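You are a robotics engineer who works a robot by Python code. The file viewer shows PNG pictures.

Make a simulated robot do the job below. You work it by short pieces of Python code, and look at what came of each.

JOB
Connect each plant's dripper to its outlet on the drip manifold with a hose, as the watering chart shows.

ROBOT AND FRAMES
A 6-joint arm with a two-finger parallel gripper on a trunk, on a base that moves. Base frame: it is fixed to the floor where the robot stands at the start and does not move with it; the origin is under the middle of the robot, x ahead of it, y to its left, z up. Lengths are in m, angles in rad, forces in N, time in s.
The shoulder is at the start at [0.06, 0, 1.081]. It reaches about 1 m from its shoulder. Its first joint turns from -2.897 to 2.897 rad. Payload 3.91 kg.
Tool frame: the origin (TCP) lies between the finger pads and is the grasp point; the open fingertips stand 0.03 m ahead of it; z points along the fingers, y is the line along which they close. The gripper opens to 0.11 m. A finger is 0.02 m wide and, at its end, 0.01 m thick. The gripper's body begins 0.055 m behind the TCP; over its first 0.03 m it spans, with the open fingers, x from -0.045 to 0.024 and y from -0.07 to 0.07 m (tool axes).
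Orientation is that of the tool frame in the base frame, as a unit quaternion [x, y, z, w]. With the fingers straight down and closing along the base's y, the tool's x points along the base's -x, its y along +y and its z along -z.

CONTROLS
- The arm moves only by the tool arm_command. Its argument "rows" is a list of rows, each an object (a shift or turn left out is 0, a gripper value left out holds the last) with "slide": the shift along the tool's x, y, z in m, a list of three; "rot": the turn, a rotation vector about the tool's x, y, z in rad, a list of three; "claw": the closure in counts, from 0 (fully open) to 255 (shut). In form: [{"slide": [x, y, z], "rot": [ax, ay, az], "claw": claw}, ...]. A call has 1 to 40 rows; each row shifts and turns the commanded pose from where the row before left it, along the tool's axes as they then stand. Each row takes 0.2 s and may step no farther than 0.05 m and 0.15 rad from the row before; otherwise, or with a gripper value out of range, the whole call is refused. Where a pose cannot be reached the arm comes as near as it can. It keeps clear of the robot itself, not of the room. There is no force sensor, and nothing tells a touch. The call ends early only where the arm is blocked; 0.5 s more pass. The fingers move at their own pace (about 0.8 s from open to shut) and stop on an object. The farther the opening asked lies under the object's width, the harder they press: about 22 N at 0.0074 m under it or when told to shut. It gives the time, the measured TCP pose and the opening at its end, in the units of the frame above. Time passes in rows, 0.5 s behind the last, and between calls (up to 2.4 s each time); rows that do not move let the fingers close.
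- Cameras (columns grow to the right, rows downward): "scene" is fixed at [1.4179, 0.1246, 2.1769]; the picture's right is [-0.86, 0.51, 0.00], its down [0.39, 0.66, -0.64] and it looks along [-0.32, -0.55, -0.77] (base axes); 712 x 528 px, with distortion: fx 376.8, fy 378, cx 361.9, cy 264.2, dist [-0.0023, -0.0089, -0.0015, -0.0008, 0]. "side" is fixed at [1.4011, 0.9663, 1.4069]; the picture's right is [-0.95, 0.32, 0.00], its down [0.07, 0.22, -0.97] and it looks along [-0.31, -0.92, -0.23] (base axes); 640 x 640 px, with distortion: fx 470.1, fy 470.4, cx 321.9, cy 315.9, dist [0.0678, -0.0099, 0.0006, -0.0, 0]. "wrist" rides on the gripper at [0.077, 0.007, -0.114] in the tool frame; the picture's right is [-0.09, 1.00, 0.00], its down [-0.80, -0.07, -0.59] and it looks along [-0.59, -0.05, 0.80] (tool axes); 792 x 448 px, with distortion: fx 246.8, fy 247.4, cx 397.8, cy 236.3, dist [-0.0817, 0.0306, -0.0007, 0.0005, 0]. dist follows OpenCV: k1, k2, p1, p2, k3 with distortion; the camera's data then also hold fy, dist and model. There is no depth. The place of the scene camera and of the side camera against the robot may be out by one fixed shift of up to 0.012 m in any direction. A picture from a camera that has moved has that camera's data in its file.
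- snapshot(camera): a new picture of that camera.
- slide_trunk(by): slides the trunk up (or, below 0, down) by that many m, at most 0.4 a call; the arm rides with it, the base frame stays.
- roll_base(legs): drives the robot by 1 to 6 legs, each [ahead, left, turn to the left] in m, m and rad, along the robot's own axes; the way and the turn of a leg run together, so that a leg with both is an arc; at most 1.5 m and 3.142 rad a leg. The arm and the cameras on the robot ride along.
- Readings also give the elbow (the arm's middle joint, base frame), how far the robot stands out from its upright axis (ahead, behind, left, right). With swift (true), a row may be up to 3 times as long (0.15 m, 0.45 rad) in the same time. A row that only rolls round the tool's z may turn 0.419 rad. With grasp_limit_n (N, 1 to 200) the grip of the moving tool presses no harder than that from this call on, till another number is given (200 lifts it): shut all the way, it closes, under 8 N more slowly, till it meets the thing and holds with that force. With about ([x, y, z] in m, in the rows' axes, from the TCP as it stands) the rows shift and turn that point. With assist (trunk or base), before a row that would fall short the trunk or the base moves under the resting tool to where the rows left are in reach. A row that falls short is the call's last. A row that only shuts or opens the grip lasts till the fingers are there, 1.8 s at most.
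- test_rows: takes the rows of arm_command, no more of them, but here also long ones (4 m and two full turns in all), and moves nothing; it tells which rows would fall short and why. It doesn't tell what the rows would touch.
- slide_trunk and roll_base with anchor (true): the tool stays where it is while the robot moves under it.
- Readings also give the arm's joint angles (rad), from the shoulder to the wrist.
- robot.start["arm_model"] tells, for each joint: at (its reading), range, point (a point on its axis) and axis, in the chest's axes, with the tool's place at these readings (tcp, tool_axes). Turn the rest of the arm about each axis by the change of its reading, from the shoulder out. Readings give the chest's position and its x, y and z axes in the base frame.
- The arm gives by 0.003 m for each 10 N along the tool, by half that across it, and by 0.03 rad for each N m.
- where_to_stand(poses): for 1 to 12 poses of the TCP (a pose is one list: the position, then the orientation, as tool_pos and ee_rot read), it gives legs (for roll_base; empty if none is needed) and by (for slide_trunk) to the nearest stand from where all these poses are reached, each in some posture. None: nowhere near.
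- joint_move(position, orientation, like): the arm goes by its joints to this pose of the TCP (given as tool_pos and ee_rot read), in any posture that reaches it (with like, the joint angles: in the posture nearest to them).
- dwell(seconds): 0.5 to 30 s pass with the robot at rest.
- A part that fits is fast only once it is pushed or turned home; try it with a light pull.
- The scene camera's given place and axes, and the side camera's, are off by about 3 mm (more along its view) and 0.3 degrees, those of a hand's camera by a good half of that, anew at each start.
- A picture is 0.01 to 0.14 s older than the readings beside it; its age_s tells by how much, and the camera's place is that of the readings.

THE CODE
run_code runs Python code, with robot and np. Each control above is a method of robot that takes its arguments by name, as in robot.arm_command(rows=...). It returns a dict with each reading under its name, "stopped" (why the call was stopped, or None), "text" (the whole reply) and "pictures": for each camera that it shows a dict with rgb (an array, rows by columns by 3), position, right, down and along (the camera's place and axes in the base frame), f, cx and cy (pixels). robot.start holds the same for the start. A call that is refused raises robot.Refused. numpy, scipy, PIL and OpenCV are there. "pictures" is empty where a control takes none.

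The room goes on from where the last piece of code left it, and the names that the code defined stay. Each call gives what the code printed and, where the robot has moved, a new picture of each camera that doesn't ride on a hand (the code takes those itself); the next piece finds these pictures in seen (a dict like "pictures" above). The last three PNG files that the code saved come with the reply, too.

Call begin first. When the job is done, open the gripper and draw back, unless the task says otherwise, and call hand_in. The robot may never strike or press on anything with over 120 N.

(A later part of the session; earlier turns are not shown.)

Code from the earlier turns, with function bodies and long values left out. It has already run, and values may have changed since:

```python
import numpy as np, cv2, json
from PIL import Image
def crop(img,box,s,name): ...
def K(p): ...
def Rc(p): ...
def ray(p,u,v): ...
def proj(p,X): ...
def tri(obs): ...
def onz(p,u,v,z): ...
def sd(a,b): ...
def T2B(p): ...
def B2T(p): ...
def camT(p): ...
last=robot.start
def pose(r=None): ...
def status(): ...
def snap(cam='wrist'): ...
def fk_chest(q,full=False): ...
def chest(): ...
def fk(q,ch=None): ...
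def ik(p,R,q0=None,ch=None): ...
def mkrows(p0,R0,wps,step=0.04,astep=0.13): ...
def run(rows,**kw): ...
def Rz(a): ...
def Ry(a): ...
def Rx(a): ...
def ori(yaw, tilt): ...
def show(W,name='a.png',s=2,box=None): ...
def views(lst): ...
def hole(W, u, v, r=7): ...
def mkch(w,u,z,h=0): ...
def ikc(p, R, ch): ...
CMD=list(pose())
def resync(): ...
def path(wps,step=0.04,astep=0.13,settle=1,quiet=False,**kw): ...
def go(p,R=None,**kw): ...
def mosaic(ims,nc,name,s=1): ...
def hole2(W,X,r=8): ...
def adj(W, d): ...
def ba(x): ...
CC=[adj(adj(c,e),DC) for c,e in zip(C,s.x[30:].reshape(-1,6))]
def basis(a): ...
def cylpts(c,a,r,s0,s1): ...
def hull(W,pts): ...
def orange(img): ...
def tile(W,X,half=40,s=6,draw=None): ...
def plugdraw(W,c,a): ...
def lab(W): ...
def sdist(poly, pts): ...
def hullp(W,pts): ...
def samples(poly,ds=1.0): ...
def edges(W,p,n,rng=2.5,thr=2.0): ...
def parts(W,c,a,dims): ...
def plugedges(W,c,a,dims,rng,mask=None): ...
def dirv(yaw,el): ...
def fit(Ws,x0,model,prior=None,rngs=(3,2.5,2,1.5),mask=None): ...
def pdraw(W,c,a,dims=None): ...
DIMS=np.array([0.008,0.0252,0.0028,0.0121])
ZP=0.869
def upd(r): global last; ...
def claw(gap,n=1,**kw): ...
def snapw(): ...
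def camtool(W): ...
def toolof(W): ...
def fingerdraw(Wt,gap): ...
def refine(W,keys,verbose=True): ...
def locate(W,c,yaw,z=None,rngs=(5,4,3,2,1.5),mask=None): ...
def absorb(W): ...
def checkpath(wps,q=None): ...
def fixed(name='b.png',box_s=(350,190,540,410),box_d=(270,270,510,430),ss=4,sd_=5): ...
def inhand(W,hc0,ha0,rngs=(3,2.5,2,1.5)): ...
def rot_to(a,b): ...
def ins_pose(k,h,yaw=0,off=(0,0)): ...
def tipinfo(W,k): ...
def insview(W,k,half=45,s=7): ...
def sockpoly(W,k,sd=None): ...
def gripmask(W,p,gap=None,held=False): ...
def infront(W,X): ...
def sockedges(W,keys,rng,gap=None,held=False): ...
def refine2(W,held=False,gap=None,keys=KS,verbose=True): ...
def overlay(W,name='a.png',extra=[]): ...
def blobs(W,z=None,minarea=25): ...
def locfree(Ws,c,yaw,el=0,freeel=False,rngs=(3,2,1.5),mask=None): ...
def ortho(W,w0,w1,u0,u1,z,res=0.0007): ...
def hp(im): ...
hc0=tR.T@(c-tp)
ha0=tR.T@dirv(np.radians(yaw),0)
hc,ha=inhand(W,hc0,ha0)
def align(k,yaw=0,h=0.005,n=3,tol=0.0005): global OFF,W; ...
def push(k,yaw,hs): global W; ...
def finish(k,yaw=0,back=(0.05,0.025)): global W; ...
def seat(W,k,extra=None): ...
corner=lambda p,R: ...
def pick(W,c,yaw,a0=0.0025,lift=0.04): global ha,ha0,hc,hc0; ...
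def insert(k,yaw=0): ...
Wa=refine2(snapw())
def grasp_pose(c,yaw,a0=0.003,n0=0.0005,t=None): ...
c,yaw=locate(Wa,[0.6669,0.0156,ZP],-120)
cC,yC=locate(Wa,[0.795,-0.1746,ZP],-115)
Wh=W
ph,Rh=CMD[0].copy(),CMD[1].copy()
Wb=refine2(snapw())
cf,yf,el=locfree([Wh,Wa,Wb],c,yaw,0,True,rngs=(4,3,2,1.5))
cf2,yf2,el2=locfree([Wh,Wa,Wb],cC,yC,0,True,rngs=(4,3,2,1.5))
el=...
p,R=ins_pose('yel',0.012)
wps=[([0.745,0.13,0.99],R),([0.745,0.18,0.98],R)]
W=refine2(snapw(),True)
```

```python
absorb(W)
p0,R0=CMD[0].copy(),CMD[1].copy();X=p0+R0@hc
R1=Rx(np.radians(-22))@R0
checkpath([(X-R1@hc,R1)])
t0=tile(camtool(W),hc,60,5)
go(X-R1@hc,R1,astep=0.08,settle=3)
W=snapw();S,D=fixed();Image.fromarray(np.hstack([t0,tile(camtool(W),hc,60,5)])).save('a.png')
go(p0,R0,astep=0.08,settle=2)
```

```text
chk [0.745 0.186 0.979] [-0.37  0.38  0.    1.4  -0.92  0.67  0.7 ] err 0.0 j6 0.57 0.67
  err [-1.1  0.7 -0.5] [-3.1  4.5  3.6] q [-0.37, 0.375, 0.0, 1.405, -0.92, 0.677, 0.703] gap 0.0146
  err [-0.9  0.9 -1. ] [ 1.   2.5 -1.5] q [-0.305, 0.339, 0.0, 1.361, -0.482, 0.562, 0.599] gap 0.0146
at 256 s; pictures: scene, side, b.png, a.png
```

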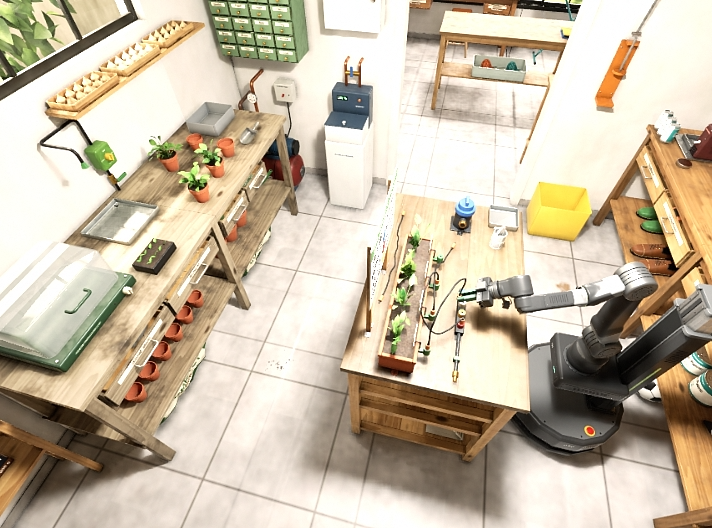

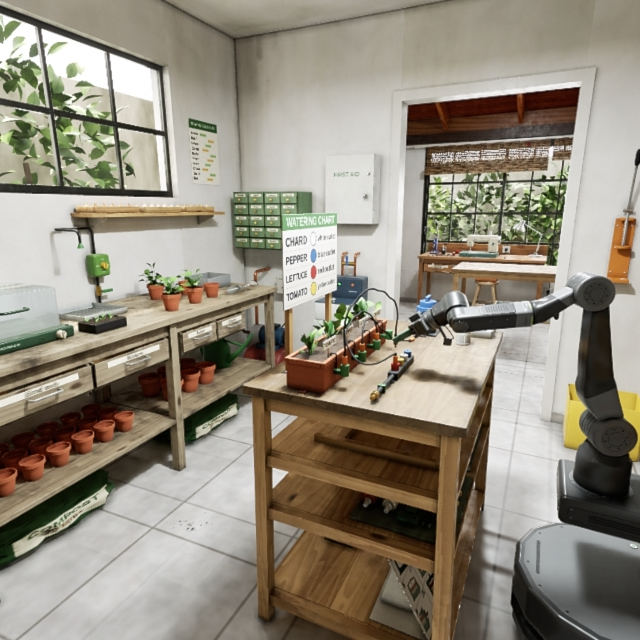

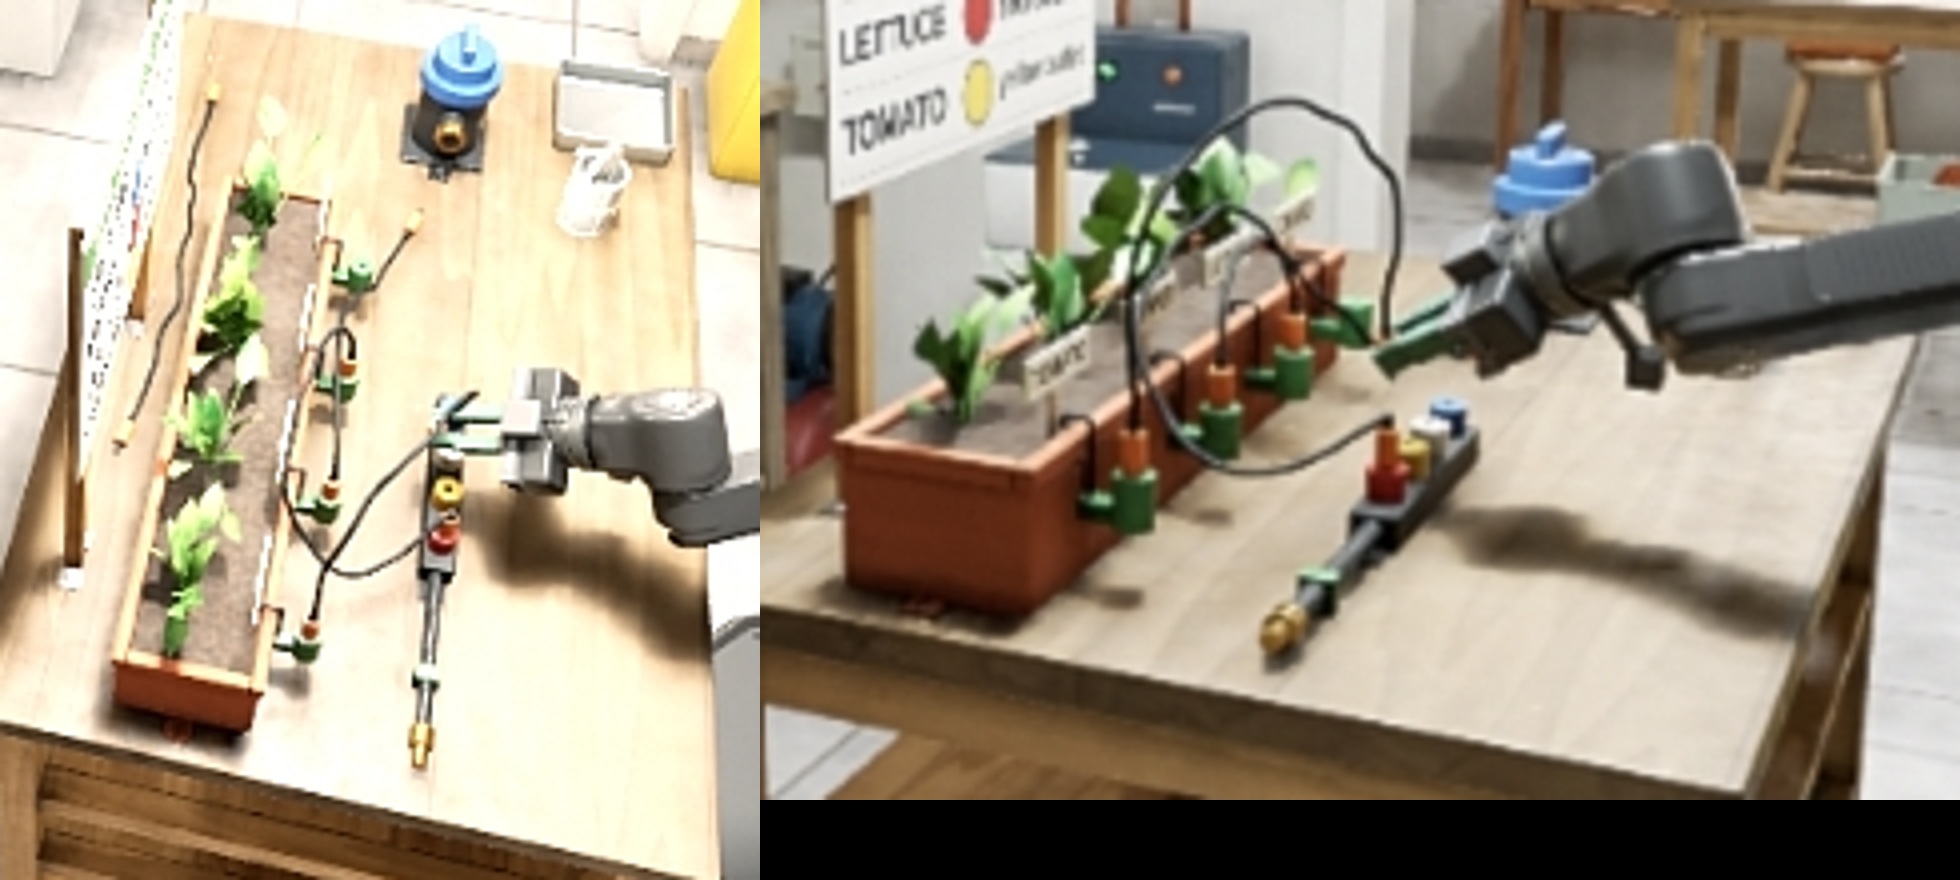

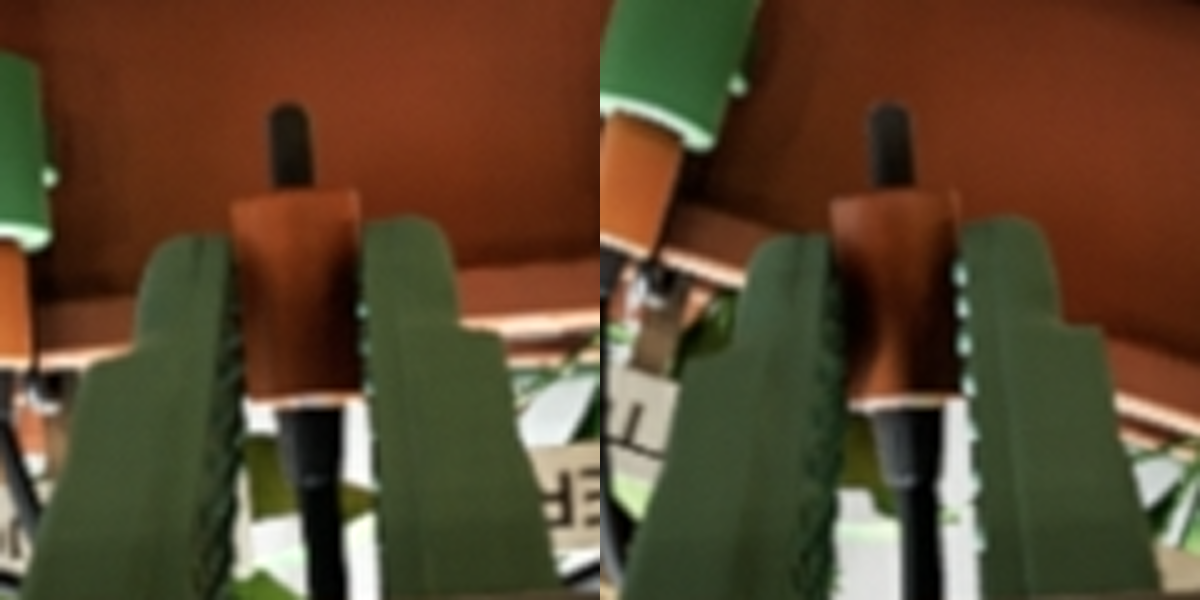

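```python
p,R=ins_pose('yel',0.012)
go(p,R,step=0.012,settle=3)
W=refine2(snapw(),True);tipinfo(W,'yel');absorb(W);_=inhand(W,hc0,ha0)
t=align('yel',n=2,tol=0.0008)
Image.fromarray(insview(W,'yel')).save('a.png')
if np.linalg.norm(t[:2])<0.0011: t=insert('yel')
```

```text
err [-1.6  0.3 -2. ] [-1.9  4.1  0.1] q [-0.377, 0.307, 0.0, 1.478, -0.642, 0.529, 0.799] gap 0.0146
  refine2 {'blue': 108, 'wh': 104, 'yel': 109, 'red': 92, 'cha': 76, 'let': 62, 'pep': 33, 'tom': 68} [-0.4 -0.2  0.  -0.5  1.7  2.4] med 0.23
  tip-hole mm [-1.59 -0.   10.29] axis [-0.005 -0.001 -1.   ]
  inhand [ 0.2 -0.4 26.2] shift [-0.01 -0.37] rms 0.36
  refine2 {'blue': 109, 'wh': 106, 'yel': 106, 'red': 93, 'cha': 76, 'let': 63, 'pep': 53, 'tom': 69} [-0.4 -0.2  1.6 -1.4  1.3  2.1] med 0.21
  tip-hole mm [ 0.51 -0.3   5.63] axis [ 0.002  0.001 -1.   ]
h -0.004 gap 0.0146  tip-hole mm [ 0.45  0.14 -2.42] axis [ 0.005  0.001 -1.   ]
h -0.01 gap 0.0146  tip-hole mm [ 0.45  0.14 -6.48] axis [ 0.009  0.    -1.   ]
h -0.016 gap 0.0146  tip-hole mm [ 0.48  0.12 -8.2 ] axis [ 0.018  0.001 -1.   ]
h -0.0195 gap 0.0146  tip-hole mm [  0.52   0.19 -12.31] axis [ 0.018  0.003 -1.   ]
at 264 s; pictures: scene, side, a.png, b.png
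```

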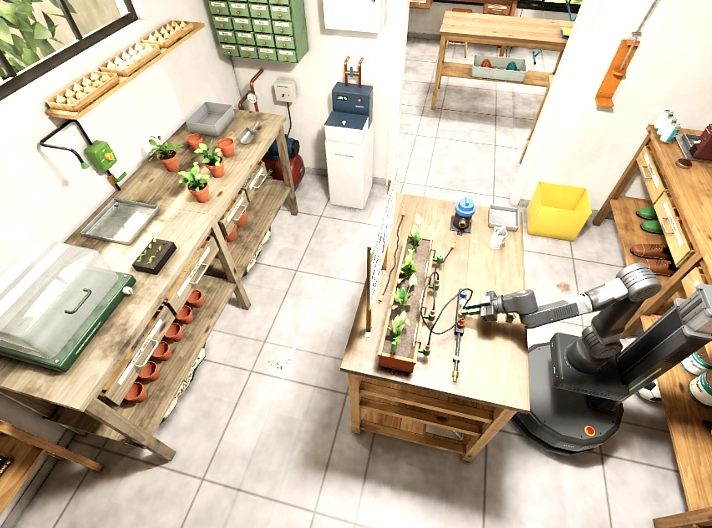

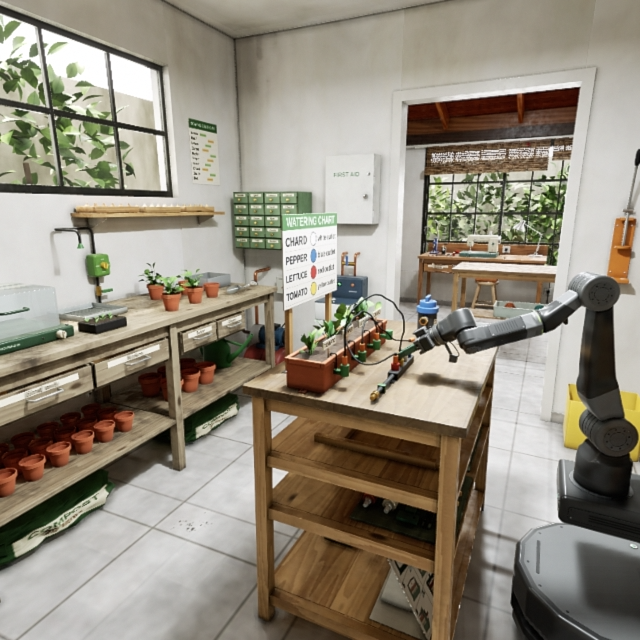

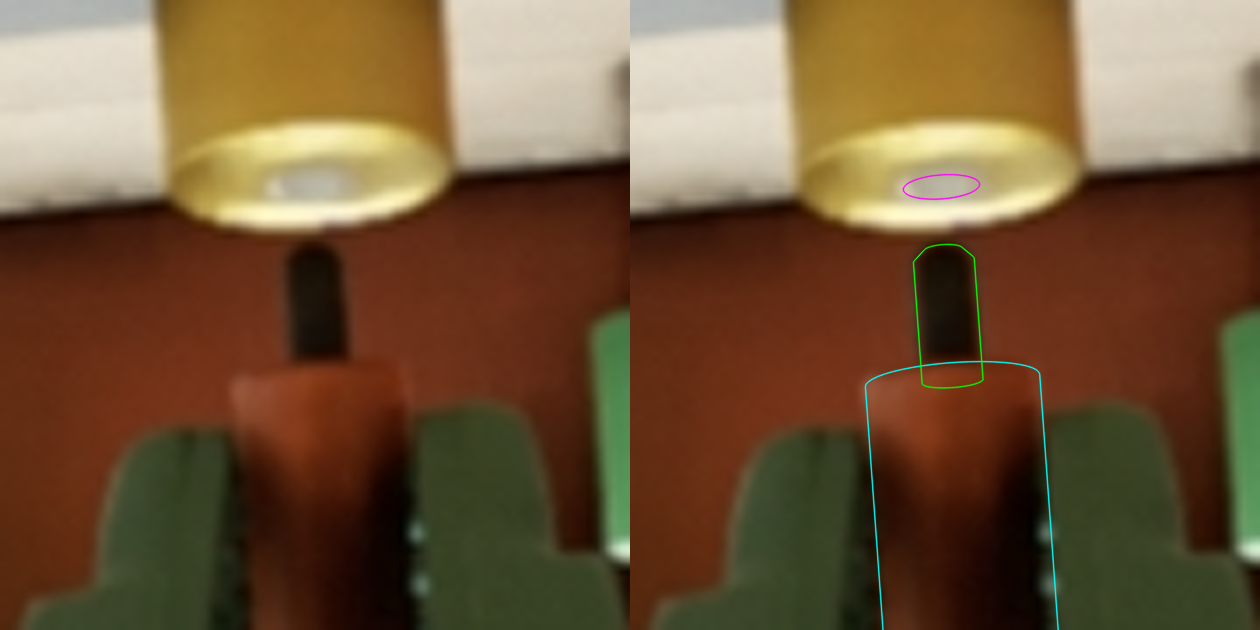

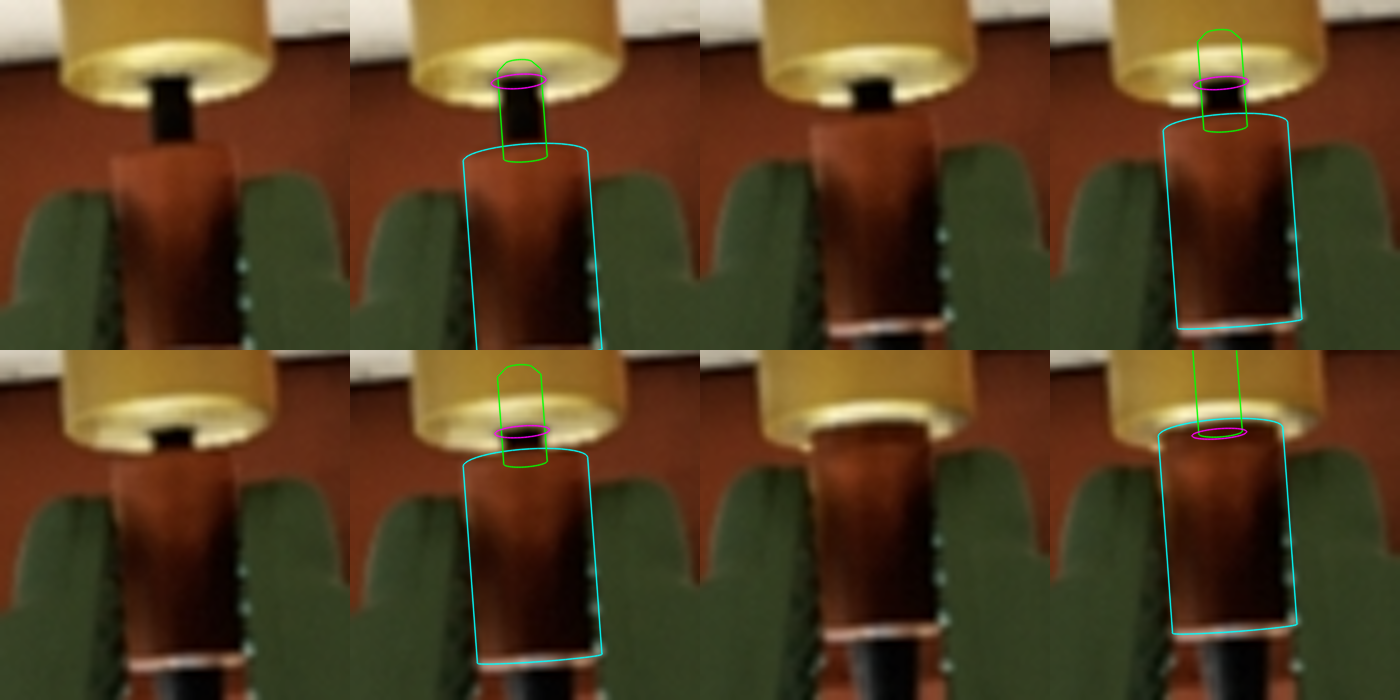

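```python
push('yel',0,[-0.021])
finish('yel',back=(0.05,0.02))
show(W,'c.png');S,D=fixed()
```

```text
h -0.021 gap 0.0146  tip-hole mm [  0.51   0.17 -12.31] axis [ 0.02   0.002 -1.   ]
h -0.009 gap 0.0146  tip-hole mm [  0.42   0.12 -12.13] axis [-0.008 -0.001 -1.   ]
  claw 185 gap 0.0309
  err [0.7 1.4 0.1] [-1.7  1.3 -2.7] q [-0.415, 0.209, 0.0, 1.623, -0.749, 0.511, 0.929] gap 0.0309
  refine2 {'blue': 81, 'wh': 81, 'yel': 67, 'red': 68, 'cha': 63, 'let': 40, 'tom': 56} [-1.1 -1.1  0.8  1.1  2.1  0.9] med 0.24
at 271 s; pictures: scene, side, a.png, c.png, b.png
```

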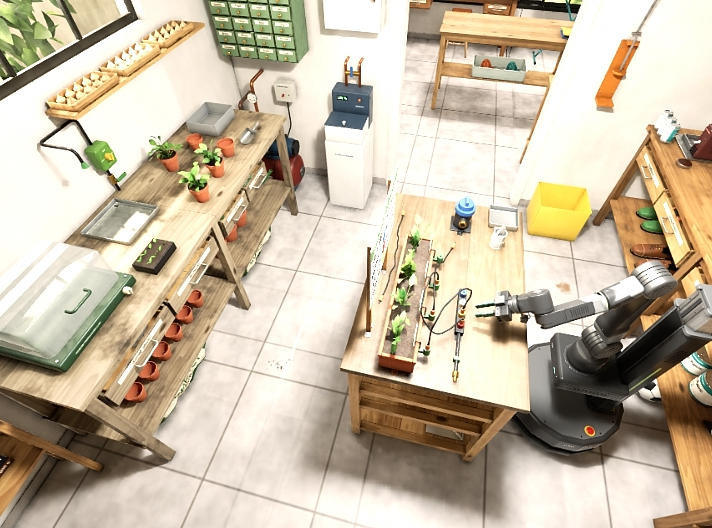

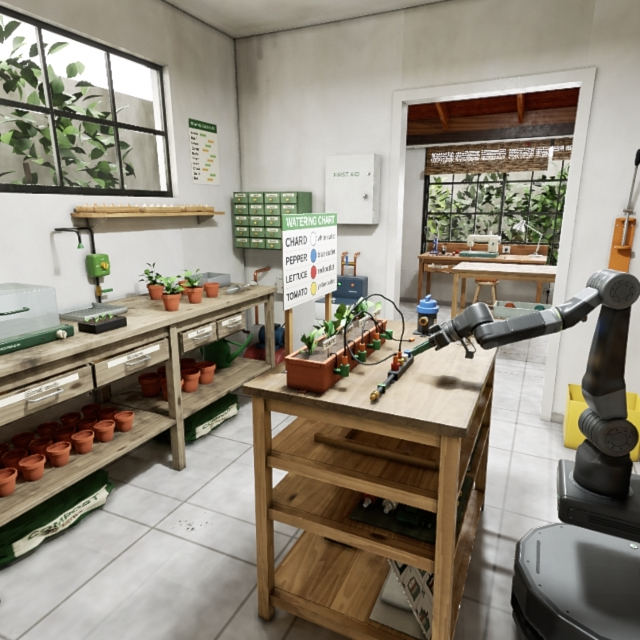

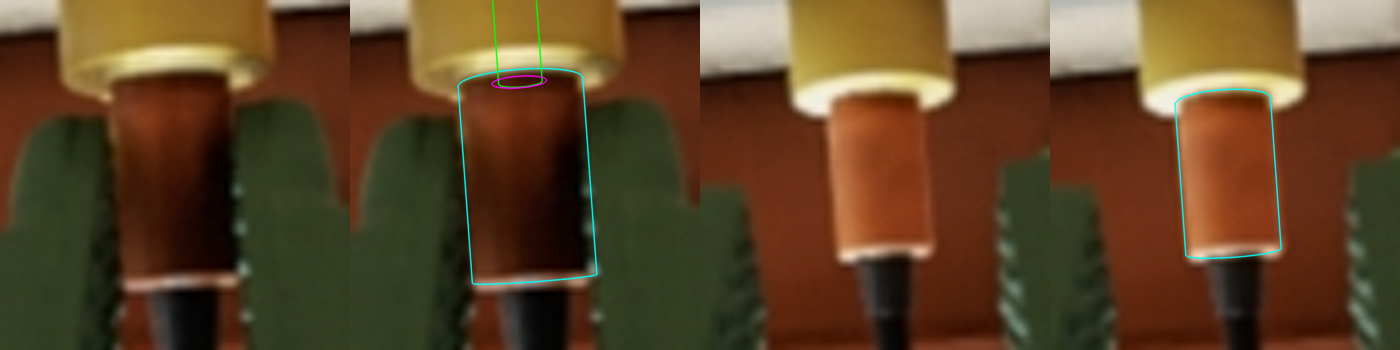

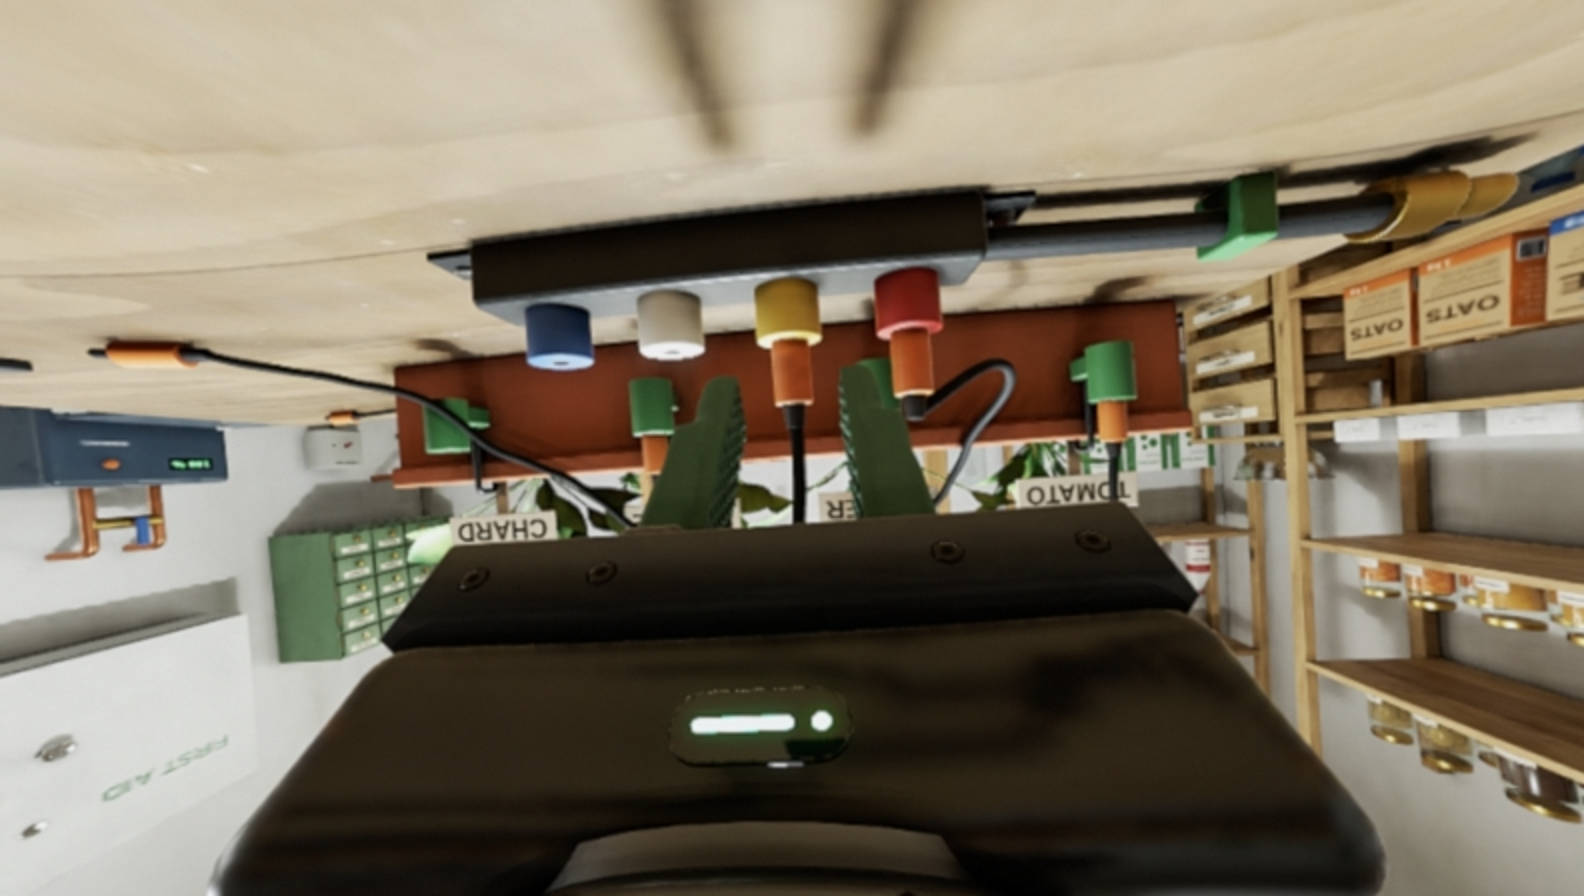

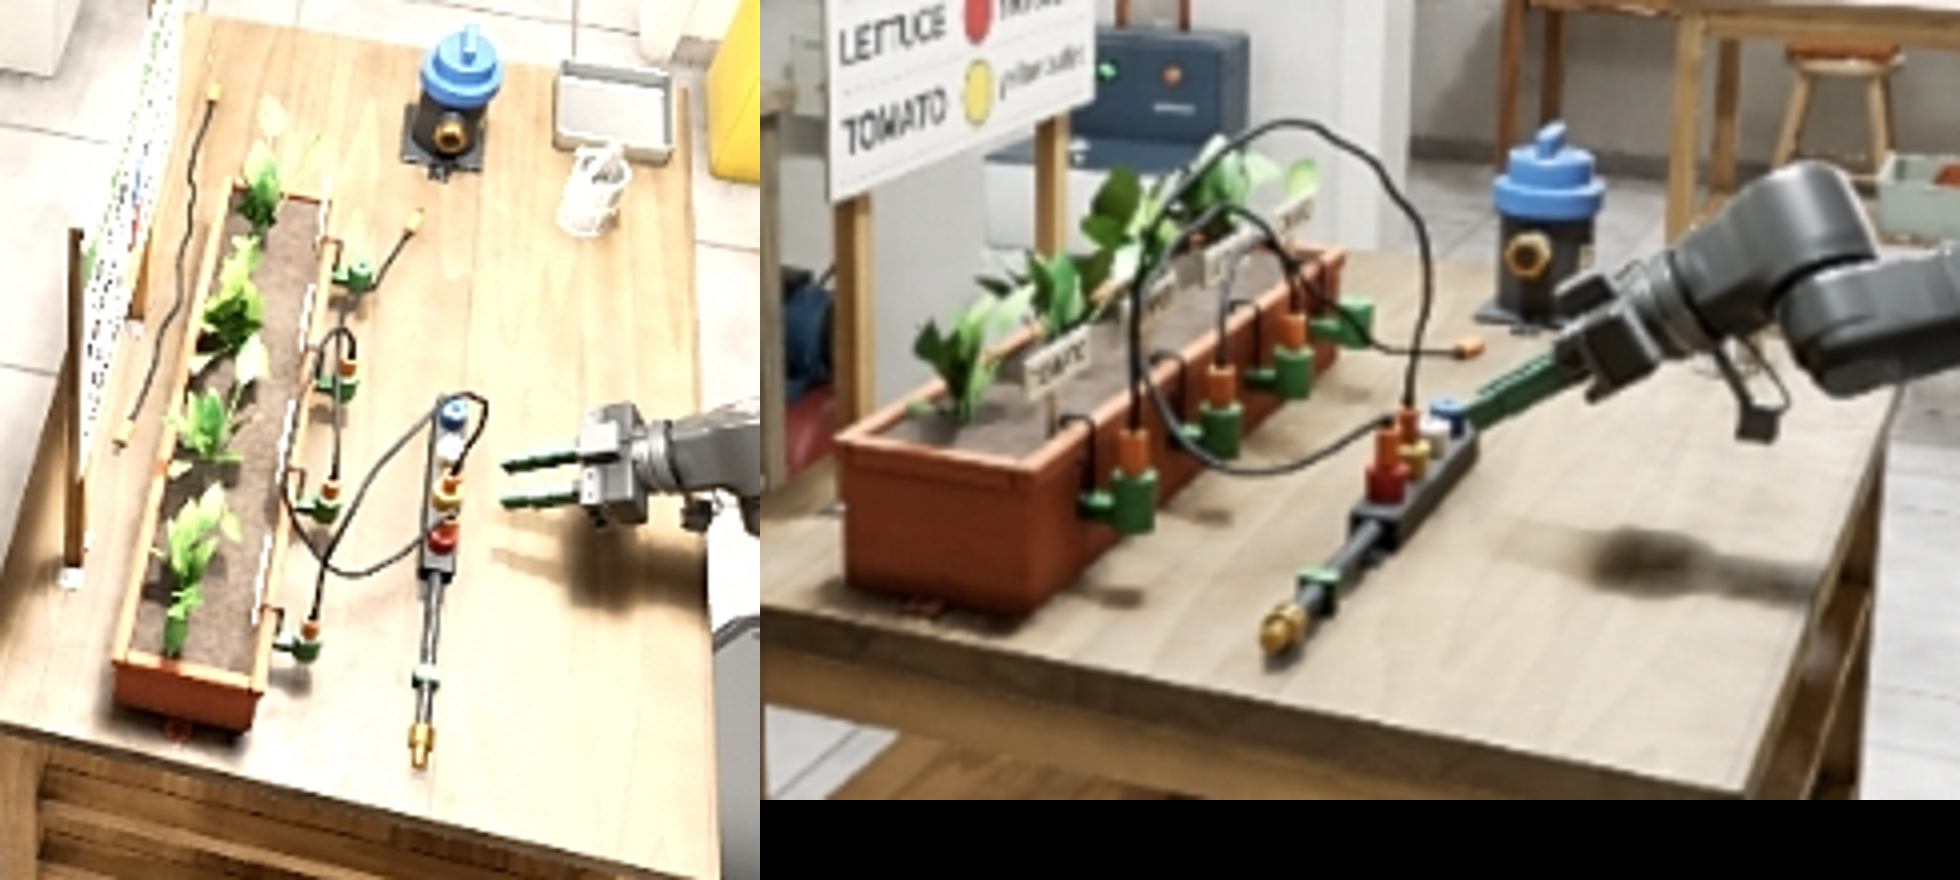

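```python
Wy=W
h2=lambda u,v:(u/2-.25,v/2-.25)
print('nozzle',tri([(Wa,*h2(255,70)),(Wb,*h2(372,535))]))
print('planter rim corner',onz(Wa,*h2(303,476),0.955),onz(Wa,*h2(140,608),0.955),tri([(Wa,*h2(303,476)),(Wy,*h2(394,487)),(CC[12],132,1078-870)]))
print('filter base',onz(Wa,*h2(303,148),0.866),onz(Wa,*h2(412,33),0.866))
print('cup base',onz(Wa,*h2(640,30),0.861))
tipC=tri([(Wh,*h2(366,181)),(Wb,*h2(529,490)),(Wy,*h2(91,353))]);ferC=tri([(Wh,*h2(386,272)),(Wb,*h2(595,510)),(Wy,*h2(210,356))]);print(tipC,ferC)
d=tipC[0]-ferC[0];print(np.linalg.norm(d),np.degrees(np.arctan2(d[1],d[0])),np.degrees(np.arcsin(d[2]/np.linalg.norm(d))))
go([0.62,0.16,1.0],ori(0,45))
upd(robot.slide_trunk(by=0.13,anchor=True));status()
W=refine2(snapw());absorb(W)
TILT=15
p,R=grasp_pose([0.797,-0.175,ZP],-114)
wps=[([0.64,0.0,1.04],ori(20,20)),([0.73,-0.13,1.03],ori(60,-10)),(p+[0,0,0.06],R)]
checkpath(wps+[(p,R)])
```

```text
nozzle (array([ 0.7755, -0.2579,  0.931 ]), [0.0004278323814433004, 0.0004278323814430642])
planter rim corner [ 0.8873 -0.1159  0.955 ] [ 1.025  -0.1173  0.955 ] (array([ 0.888 , -0.1147,  0.9568]), [0.0020478346960418506, 0.0014413538960746707, 0.0019826561434033284])
filter base [ 0.8222 -0.2824  0.866 ] [ 0.7269 -0.2818  0.866 ]
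cup base [ 0.6229 -0.2113  0.861 ]
(array([ 0.7928, -0.1975,  0.8692]), [0.0008028476266529066, 0.0006031353013491311, 0.00047398564476868116]) (array([ 0.8077, -0.1544,  0.8691]), [0.0017733620196185244, 0.0015188096312483957, 0.0007703645572156234])
0.045690594647866255 -109.09821334885717 0.11583350316732026
  err [ 0.5 -0.5 -0.1] [ 3.3 -1.5  1.1] q [-0.347, 0.082, 0.0, 1.494, -0.326, 0.836, 0.475] gap 0.0309
t 274.9 p [0.6212 0.1601 0.9985] x [-0.7055  0.0008 -0.7087] y [-0.0004  1.      0.0015] z [ 0.7087  0.0014 -0.7055] gap 0.0309 q [-0.328, 0.168, 0.0, 1.815, -0.539, 0.456, 0.731] base [0.0717 0.0987] -0.001 chest z 0.8704
  refine2 {'blue': 63, 'wh': 63, 'yel': 51, 'red': 52, 'cha': 54, 'let': 22, 'pep': 36, 'tom': 48} [-0.6 -0.8  0.1  1.2  0.4 -0.3] med 0.2
  chk [0.64 0.   1.04] [ 0.13  0.34  0.    1.22  0.17  1.27 -0.51] err 0.0 j6 0.54 1.27
  chk [ 0.73 -0.13  1.03] [ 0.21  0.84  0.    0.52 -0.17  1.83 -1.3 ] err 0.0 j6 1.35 1.83
  chk [ 0.799 -0.171  0.954] [ 0.22  1.12  0.    0.22 -0.27  1.84 -1.44] err 0.0 j6 1.82 1.84
  chk [ 0.799 -0.171  0.894] [ 0.22  1.11  0.    0.41 -0.26  1.67 -1.4 ] err 0.0 j6 1.67 1.82
at 275 s; pictures: scene, side
```

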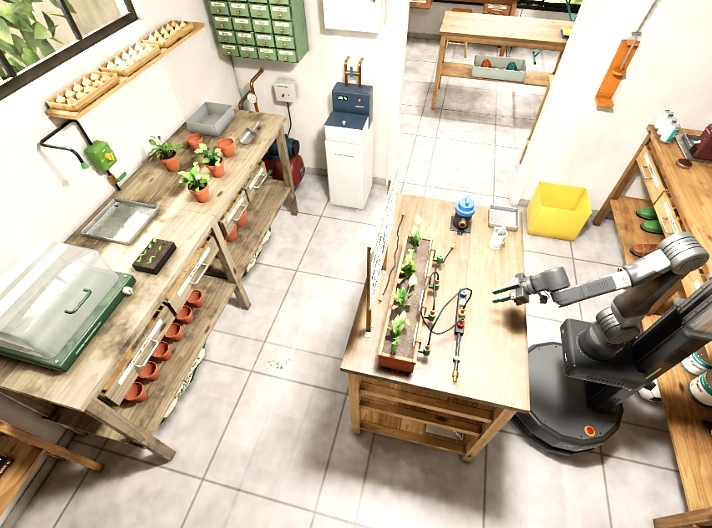

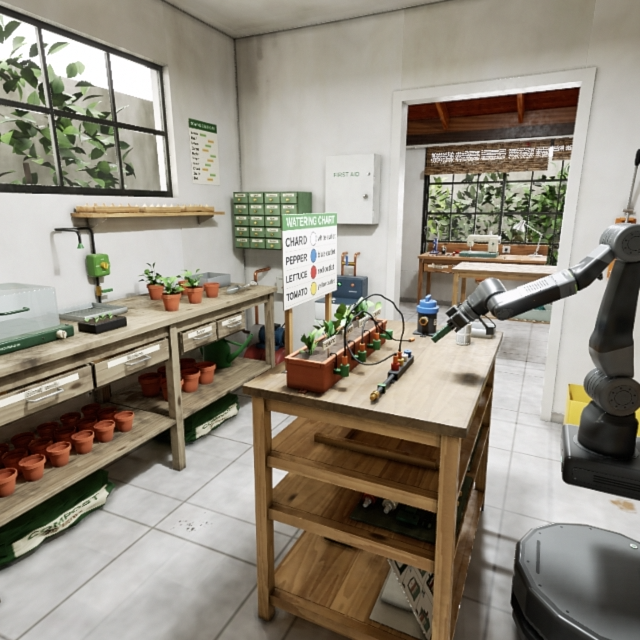

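```python
go([0.62,0.03,1.05],ori(10,25))
x,y,h=last['robot x, y, heading'];b=B2T([x,y,0])
upd(robot.roll_base(legs=[[float(0.12-b[0]),float(-0.05-b[1]),0]],anchor=True));status();resync()
TILT=8
p,R=grasp_pose([0.801,-0.174,ZP],-109)
wps=[([0.72,-0.12,1.03],ori(60,0)),(p+[0,0,0.06],R)]
checkpath(wps+[(p,R)])
path(wps,step=0.025,settle=2)
W=snapw();show(W,'c.png');S,D=fixed()
```

```text
err [-0.3  1.6  0.9] [ 1.8 -3.8  2.8] q [0.049, 0.227, 0.0, 1.363, 0.108, 1.122, -0.251] gap 0.0309
t 279.8 p [0.6205 0.0335 1.0509] x [-0.8906 -0.1576 -0.4267] y [-0.1741  0.9847 -0.0003] z [ 0.4202  0.074  -0.9044] gap 0.0309 q [-0.361, 0.112, 0.0, 1.525, -0.091, 1.073, 0.213] base [ 0.1212 -0.0478] -0.006 chest z 0.8708
  chk [ 0.72 -0.12  1.03] [ 0.02  0.55  0.    0.97 -0.    1.63 -1.06] err 0.0 j6 1.14 1.63
  chk [ 0.801 -0.173  0.954] [ 0.05  0.81  0.    0.78 -0.13  1.59 -1.29] err 0.0 j6 1.59 1.62
  chk [ 0.801 -0.173  0.894] [ 0.05  0.84  0.    0.89 -0.14  1.45 -1.28] err 0.0 j6 1.45 1.57
  err [-1.   1.  -0.5] [2.8 1.3 0.2] q [0.056, 0.803, 0.0, 0.785, -0.133, 1.59, -1.297] gap 0.0309
at 284 s; pictures: scene, side, c.png, b.png
```

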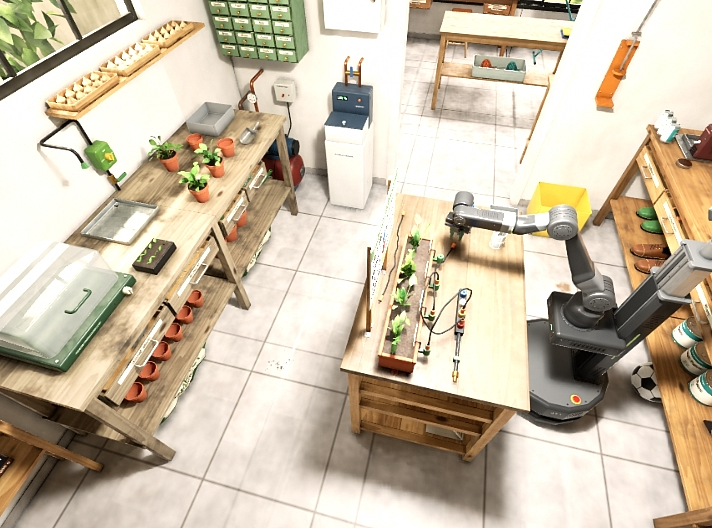

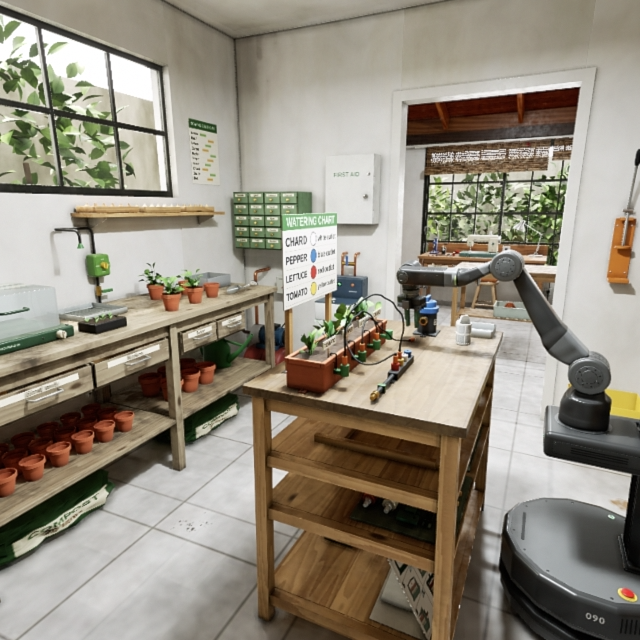

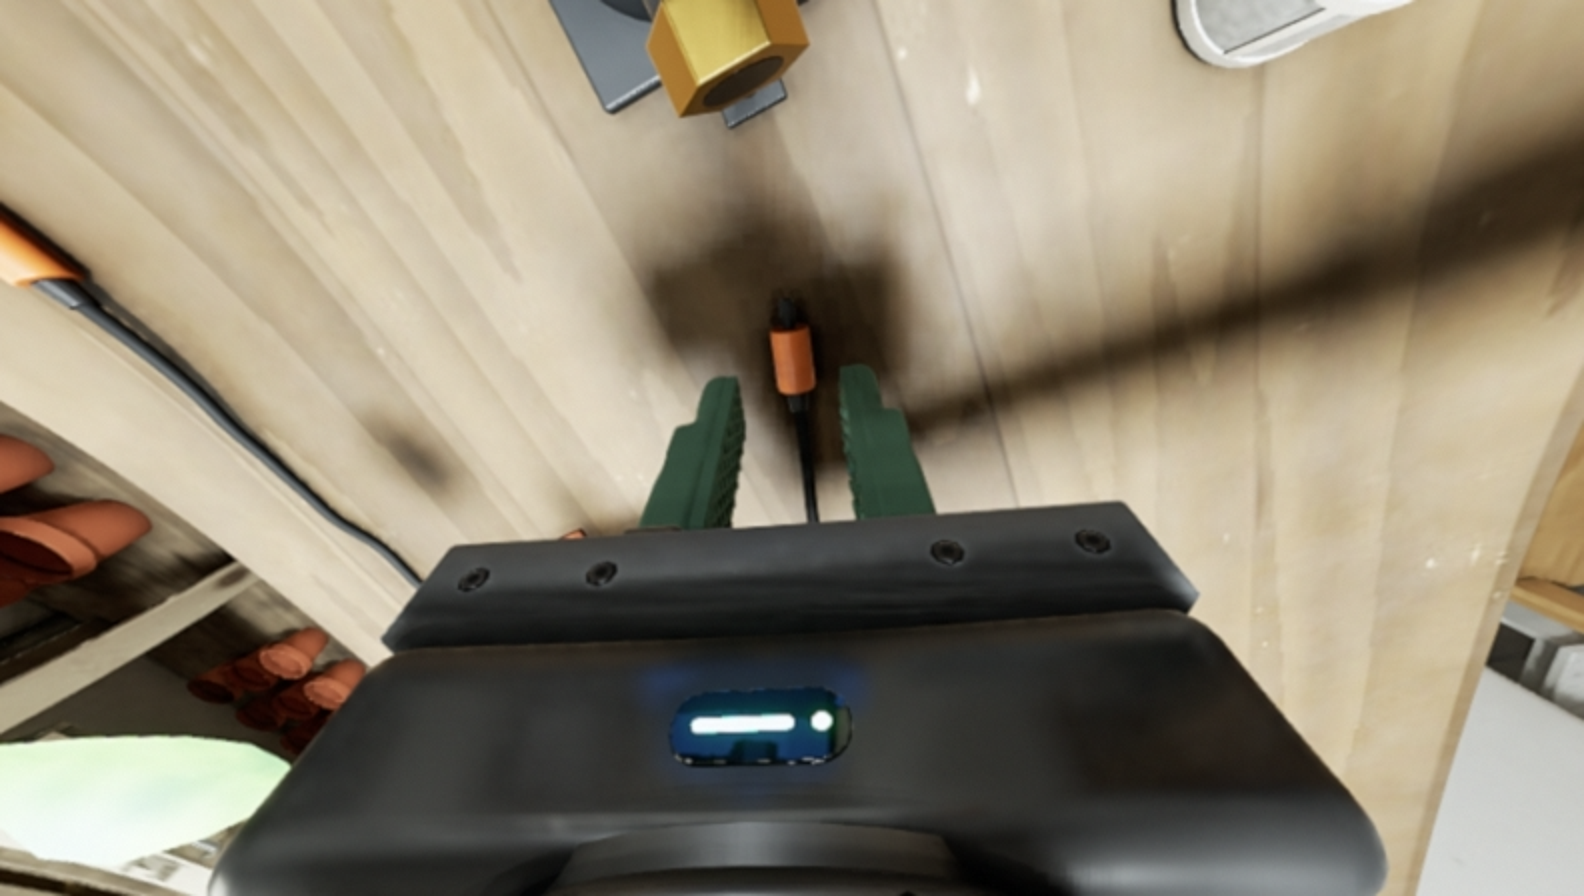

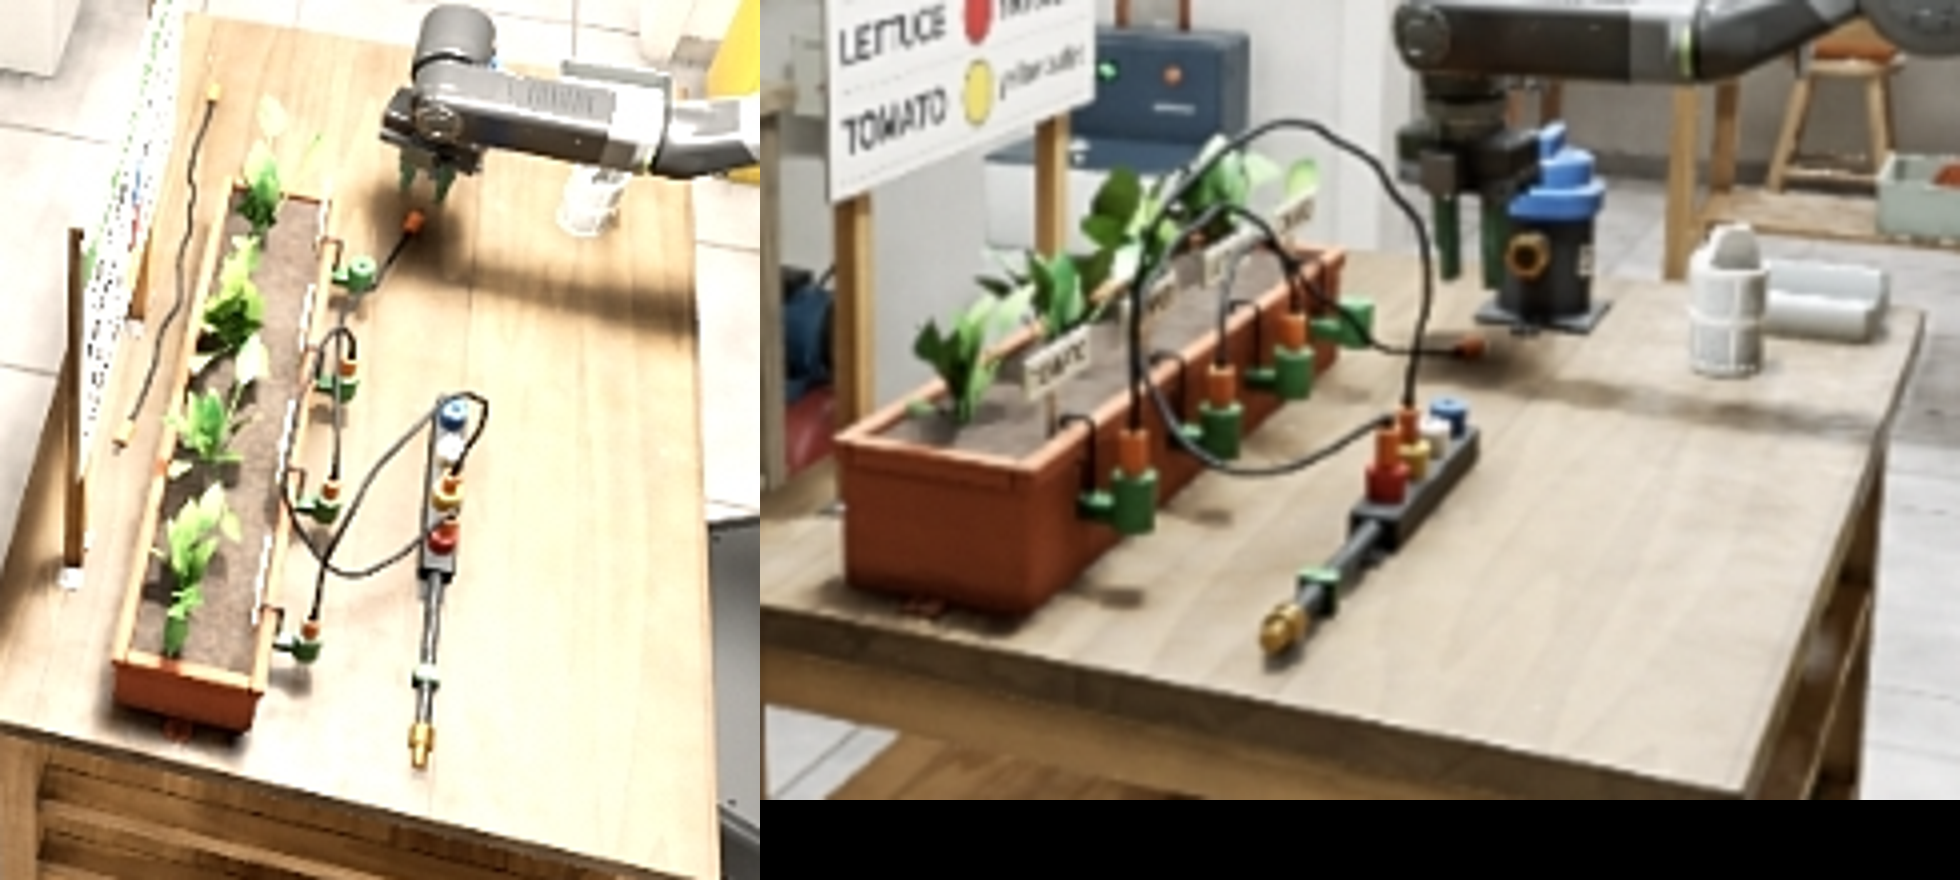

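```python
W=pick(W,[0.801,-0.174,ZP],-109,a0=0.0,lift=0.013)
assert last['finger_gap']>0.012
p,R=grasp_pose([0.725,-0.15,ZP],-117,0,-0.001)
path([(p+[0,0,0.012],R,0.015),(p,R,0.004)],settle=2)
claw(0.03,3)
W=snapw();show(W,'c.png');S,D=fixed()
c,yaw=locate(W,[0.725,-0.15,ZP],-117,rngs=(8,6,4,3,2,1.5))
```

```text
plug [ 0.8014 -0.1738  0.869 ] yaw -106.5 rms 0.48
  err [-2.   0.9  0.4] [1.9 5.4 1.9] q [0.049, 0.822, 0.0, 0.883, -0.134, 1.473, -1.318] gap 0.0309
  plug [ 0.8017 -0.1742  0.869 ] yaw -107.1 rms 0.48
  err [ 0.3 -0.7  0.4] [-2.6 -2.8 -7.4] q [0.051, 0.84, 0.0, 0.897, -0.14, 1.438, -1.297] gap 0.0311
  corner 0.8598 0.8607
  plug [ 0.8012 -0.1753  0.869 ] yaw -106.4 rms 0.41
  free [ 0.8008 -0.1761  0.8719] yaw -106.5 el 0.0 rms 0.27
  in hand [0.0017 0.0018 0.0226] [ 0.9898 -0.0187  0.141 ]
Traceback (most recent call last):
  File "code54", line 2, in <module>
    W=pick(W,[0.801,-0.174,ZP],-109,a0=0.0,lift=0.013)
  File "code37", line 20, in pick
    if abs(hc0[1])>0.004 or np.linalg.norm(hc0-[0,0,0.0275])>0.005: mosaic(tl,4,'a.png');raise RuntimeError('off')
                                                                                         ^^^^^^^^^^^^^^^^^^^^^^^^^
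RuntimeError: off
at 286 s; pictures: scene, side, a.png
```

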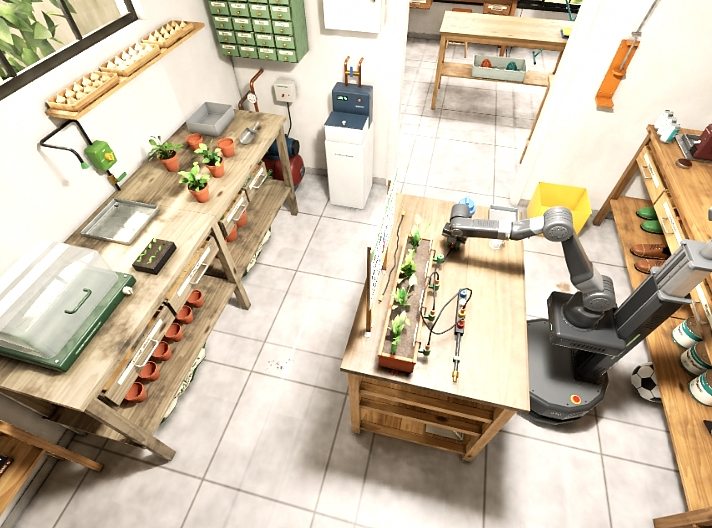

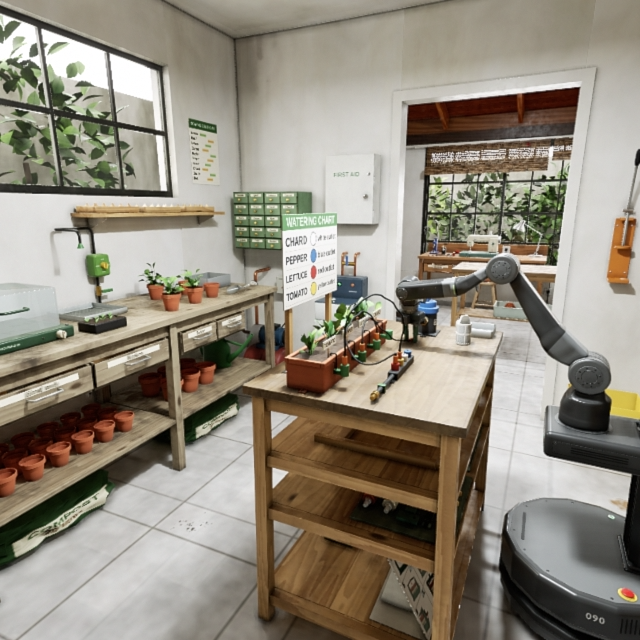

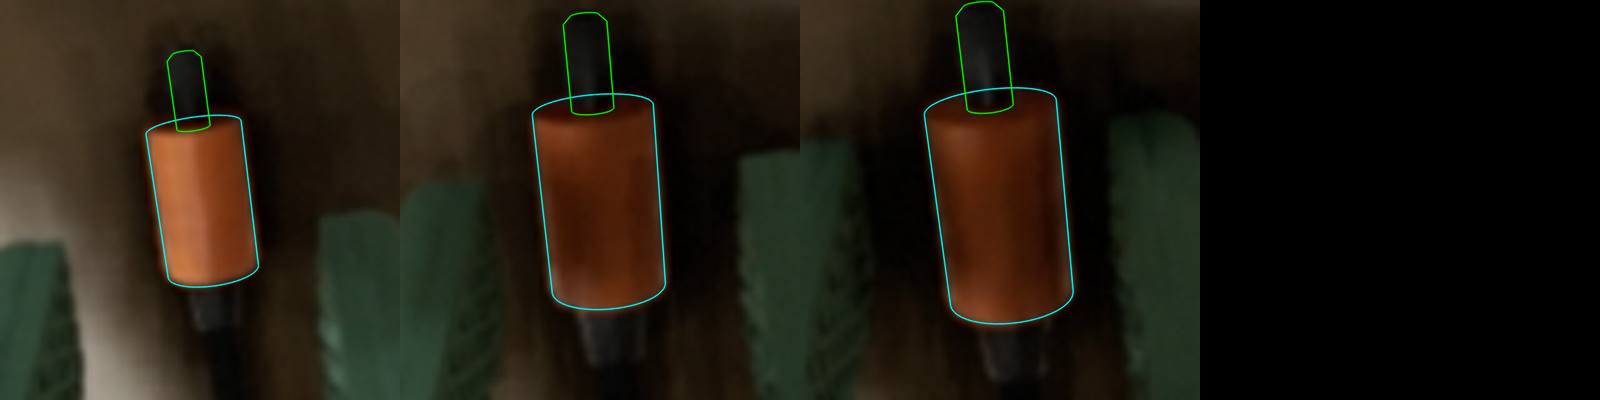

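```python
claw(0.0,2)
go(CMD[0]+[0,0,0.012],step=0.004)
assert last['finger_gap']>0.012
p,R=grasp_pose([0.725,-0.15,ZP],-117,0,-0.001)
path([(p+[0,0,0.012],R,0.015),(p,R,0.004)],settle=2)
claw(0.03,3)
W=snapw();show(W,'c.png');S,D=fixed()
c,yaw=locate(W,[0.725,-0.15,ZP],-117,rngs=(8,6,4,3,2,1.5))
```

```text
claw 255 gap 0.0149
  err [-0.1 -0.9  0.4] [-3.6 -4.5 -7.3] q [0.051, 0.831, 0.0, 0.876, -0.138, 1.466, -1.3] gap 0.0149
  err [ 1.2 -1.4  0.6] [-2.2 -2.3 -3. ] q [0.019, 0.67, 0.0, 1.192, -0.133, 1.339, -1.082] gap 0.0149
  claw 185 gap 0.0307
  plug [ 0.7296 -0.1535  0.869 ] yaw -125.3 rms 0.47
at 293 s; pictures: scene, side, c.png, b.png
```

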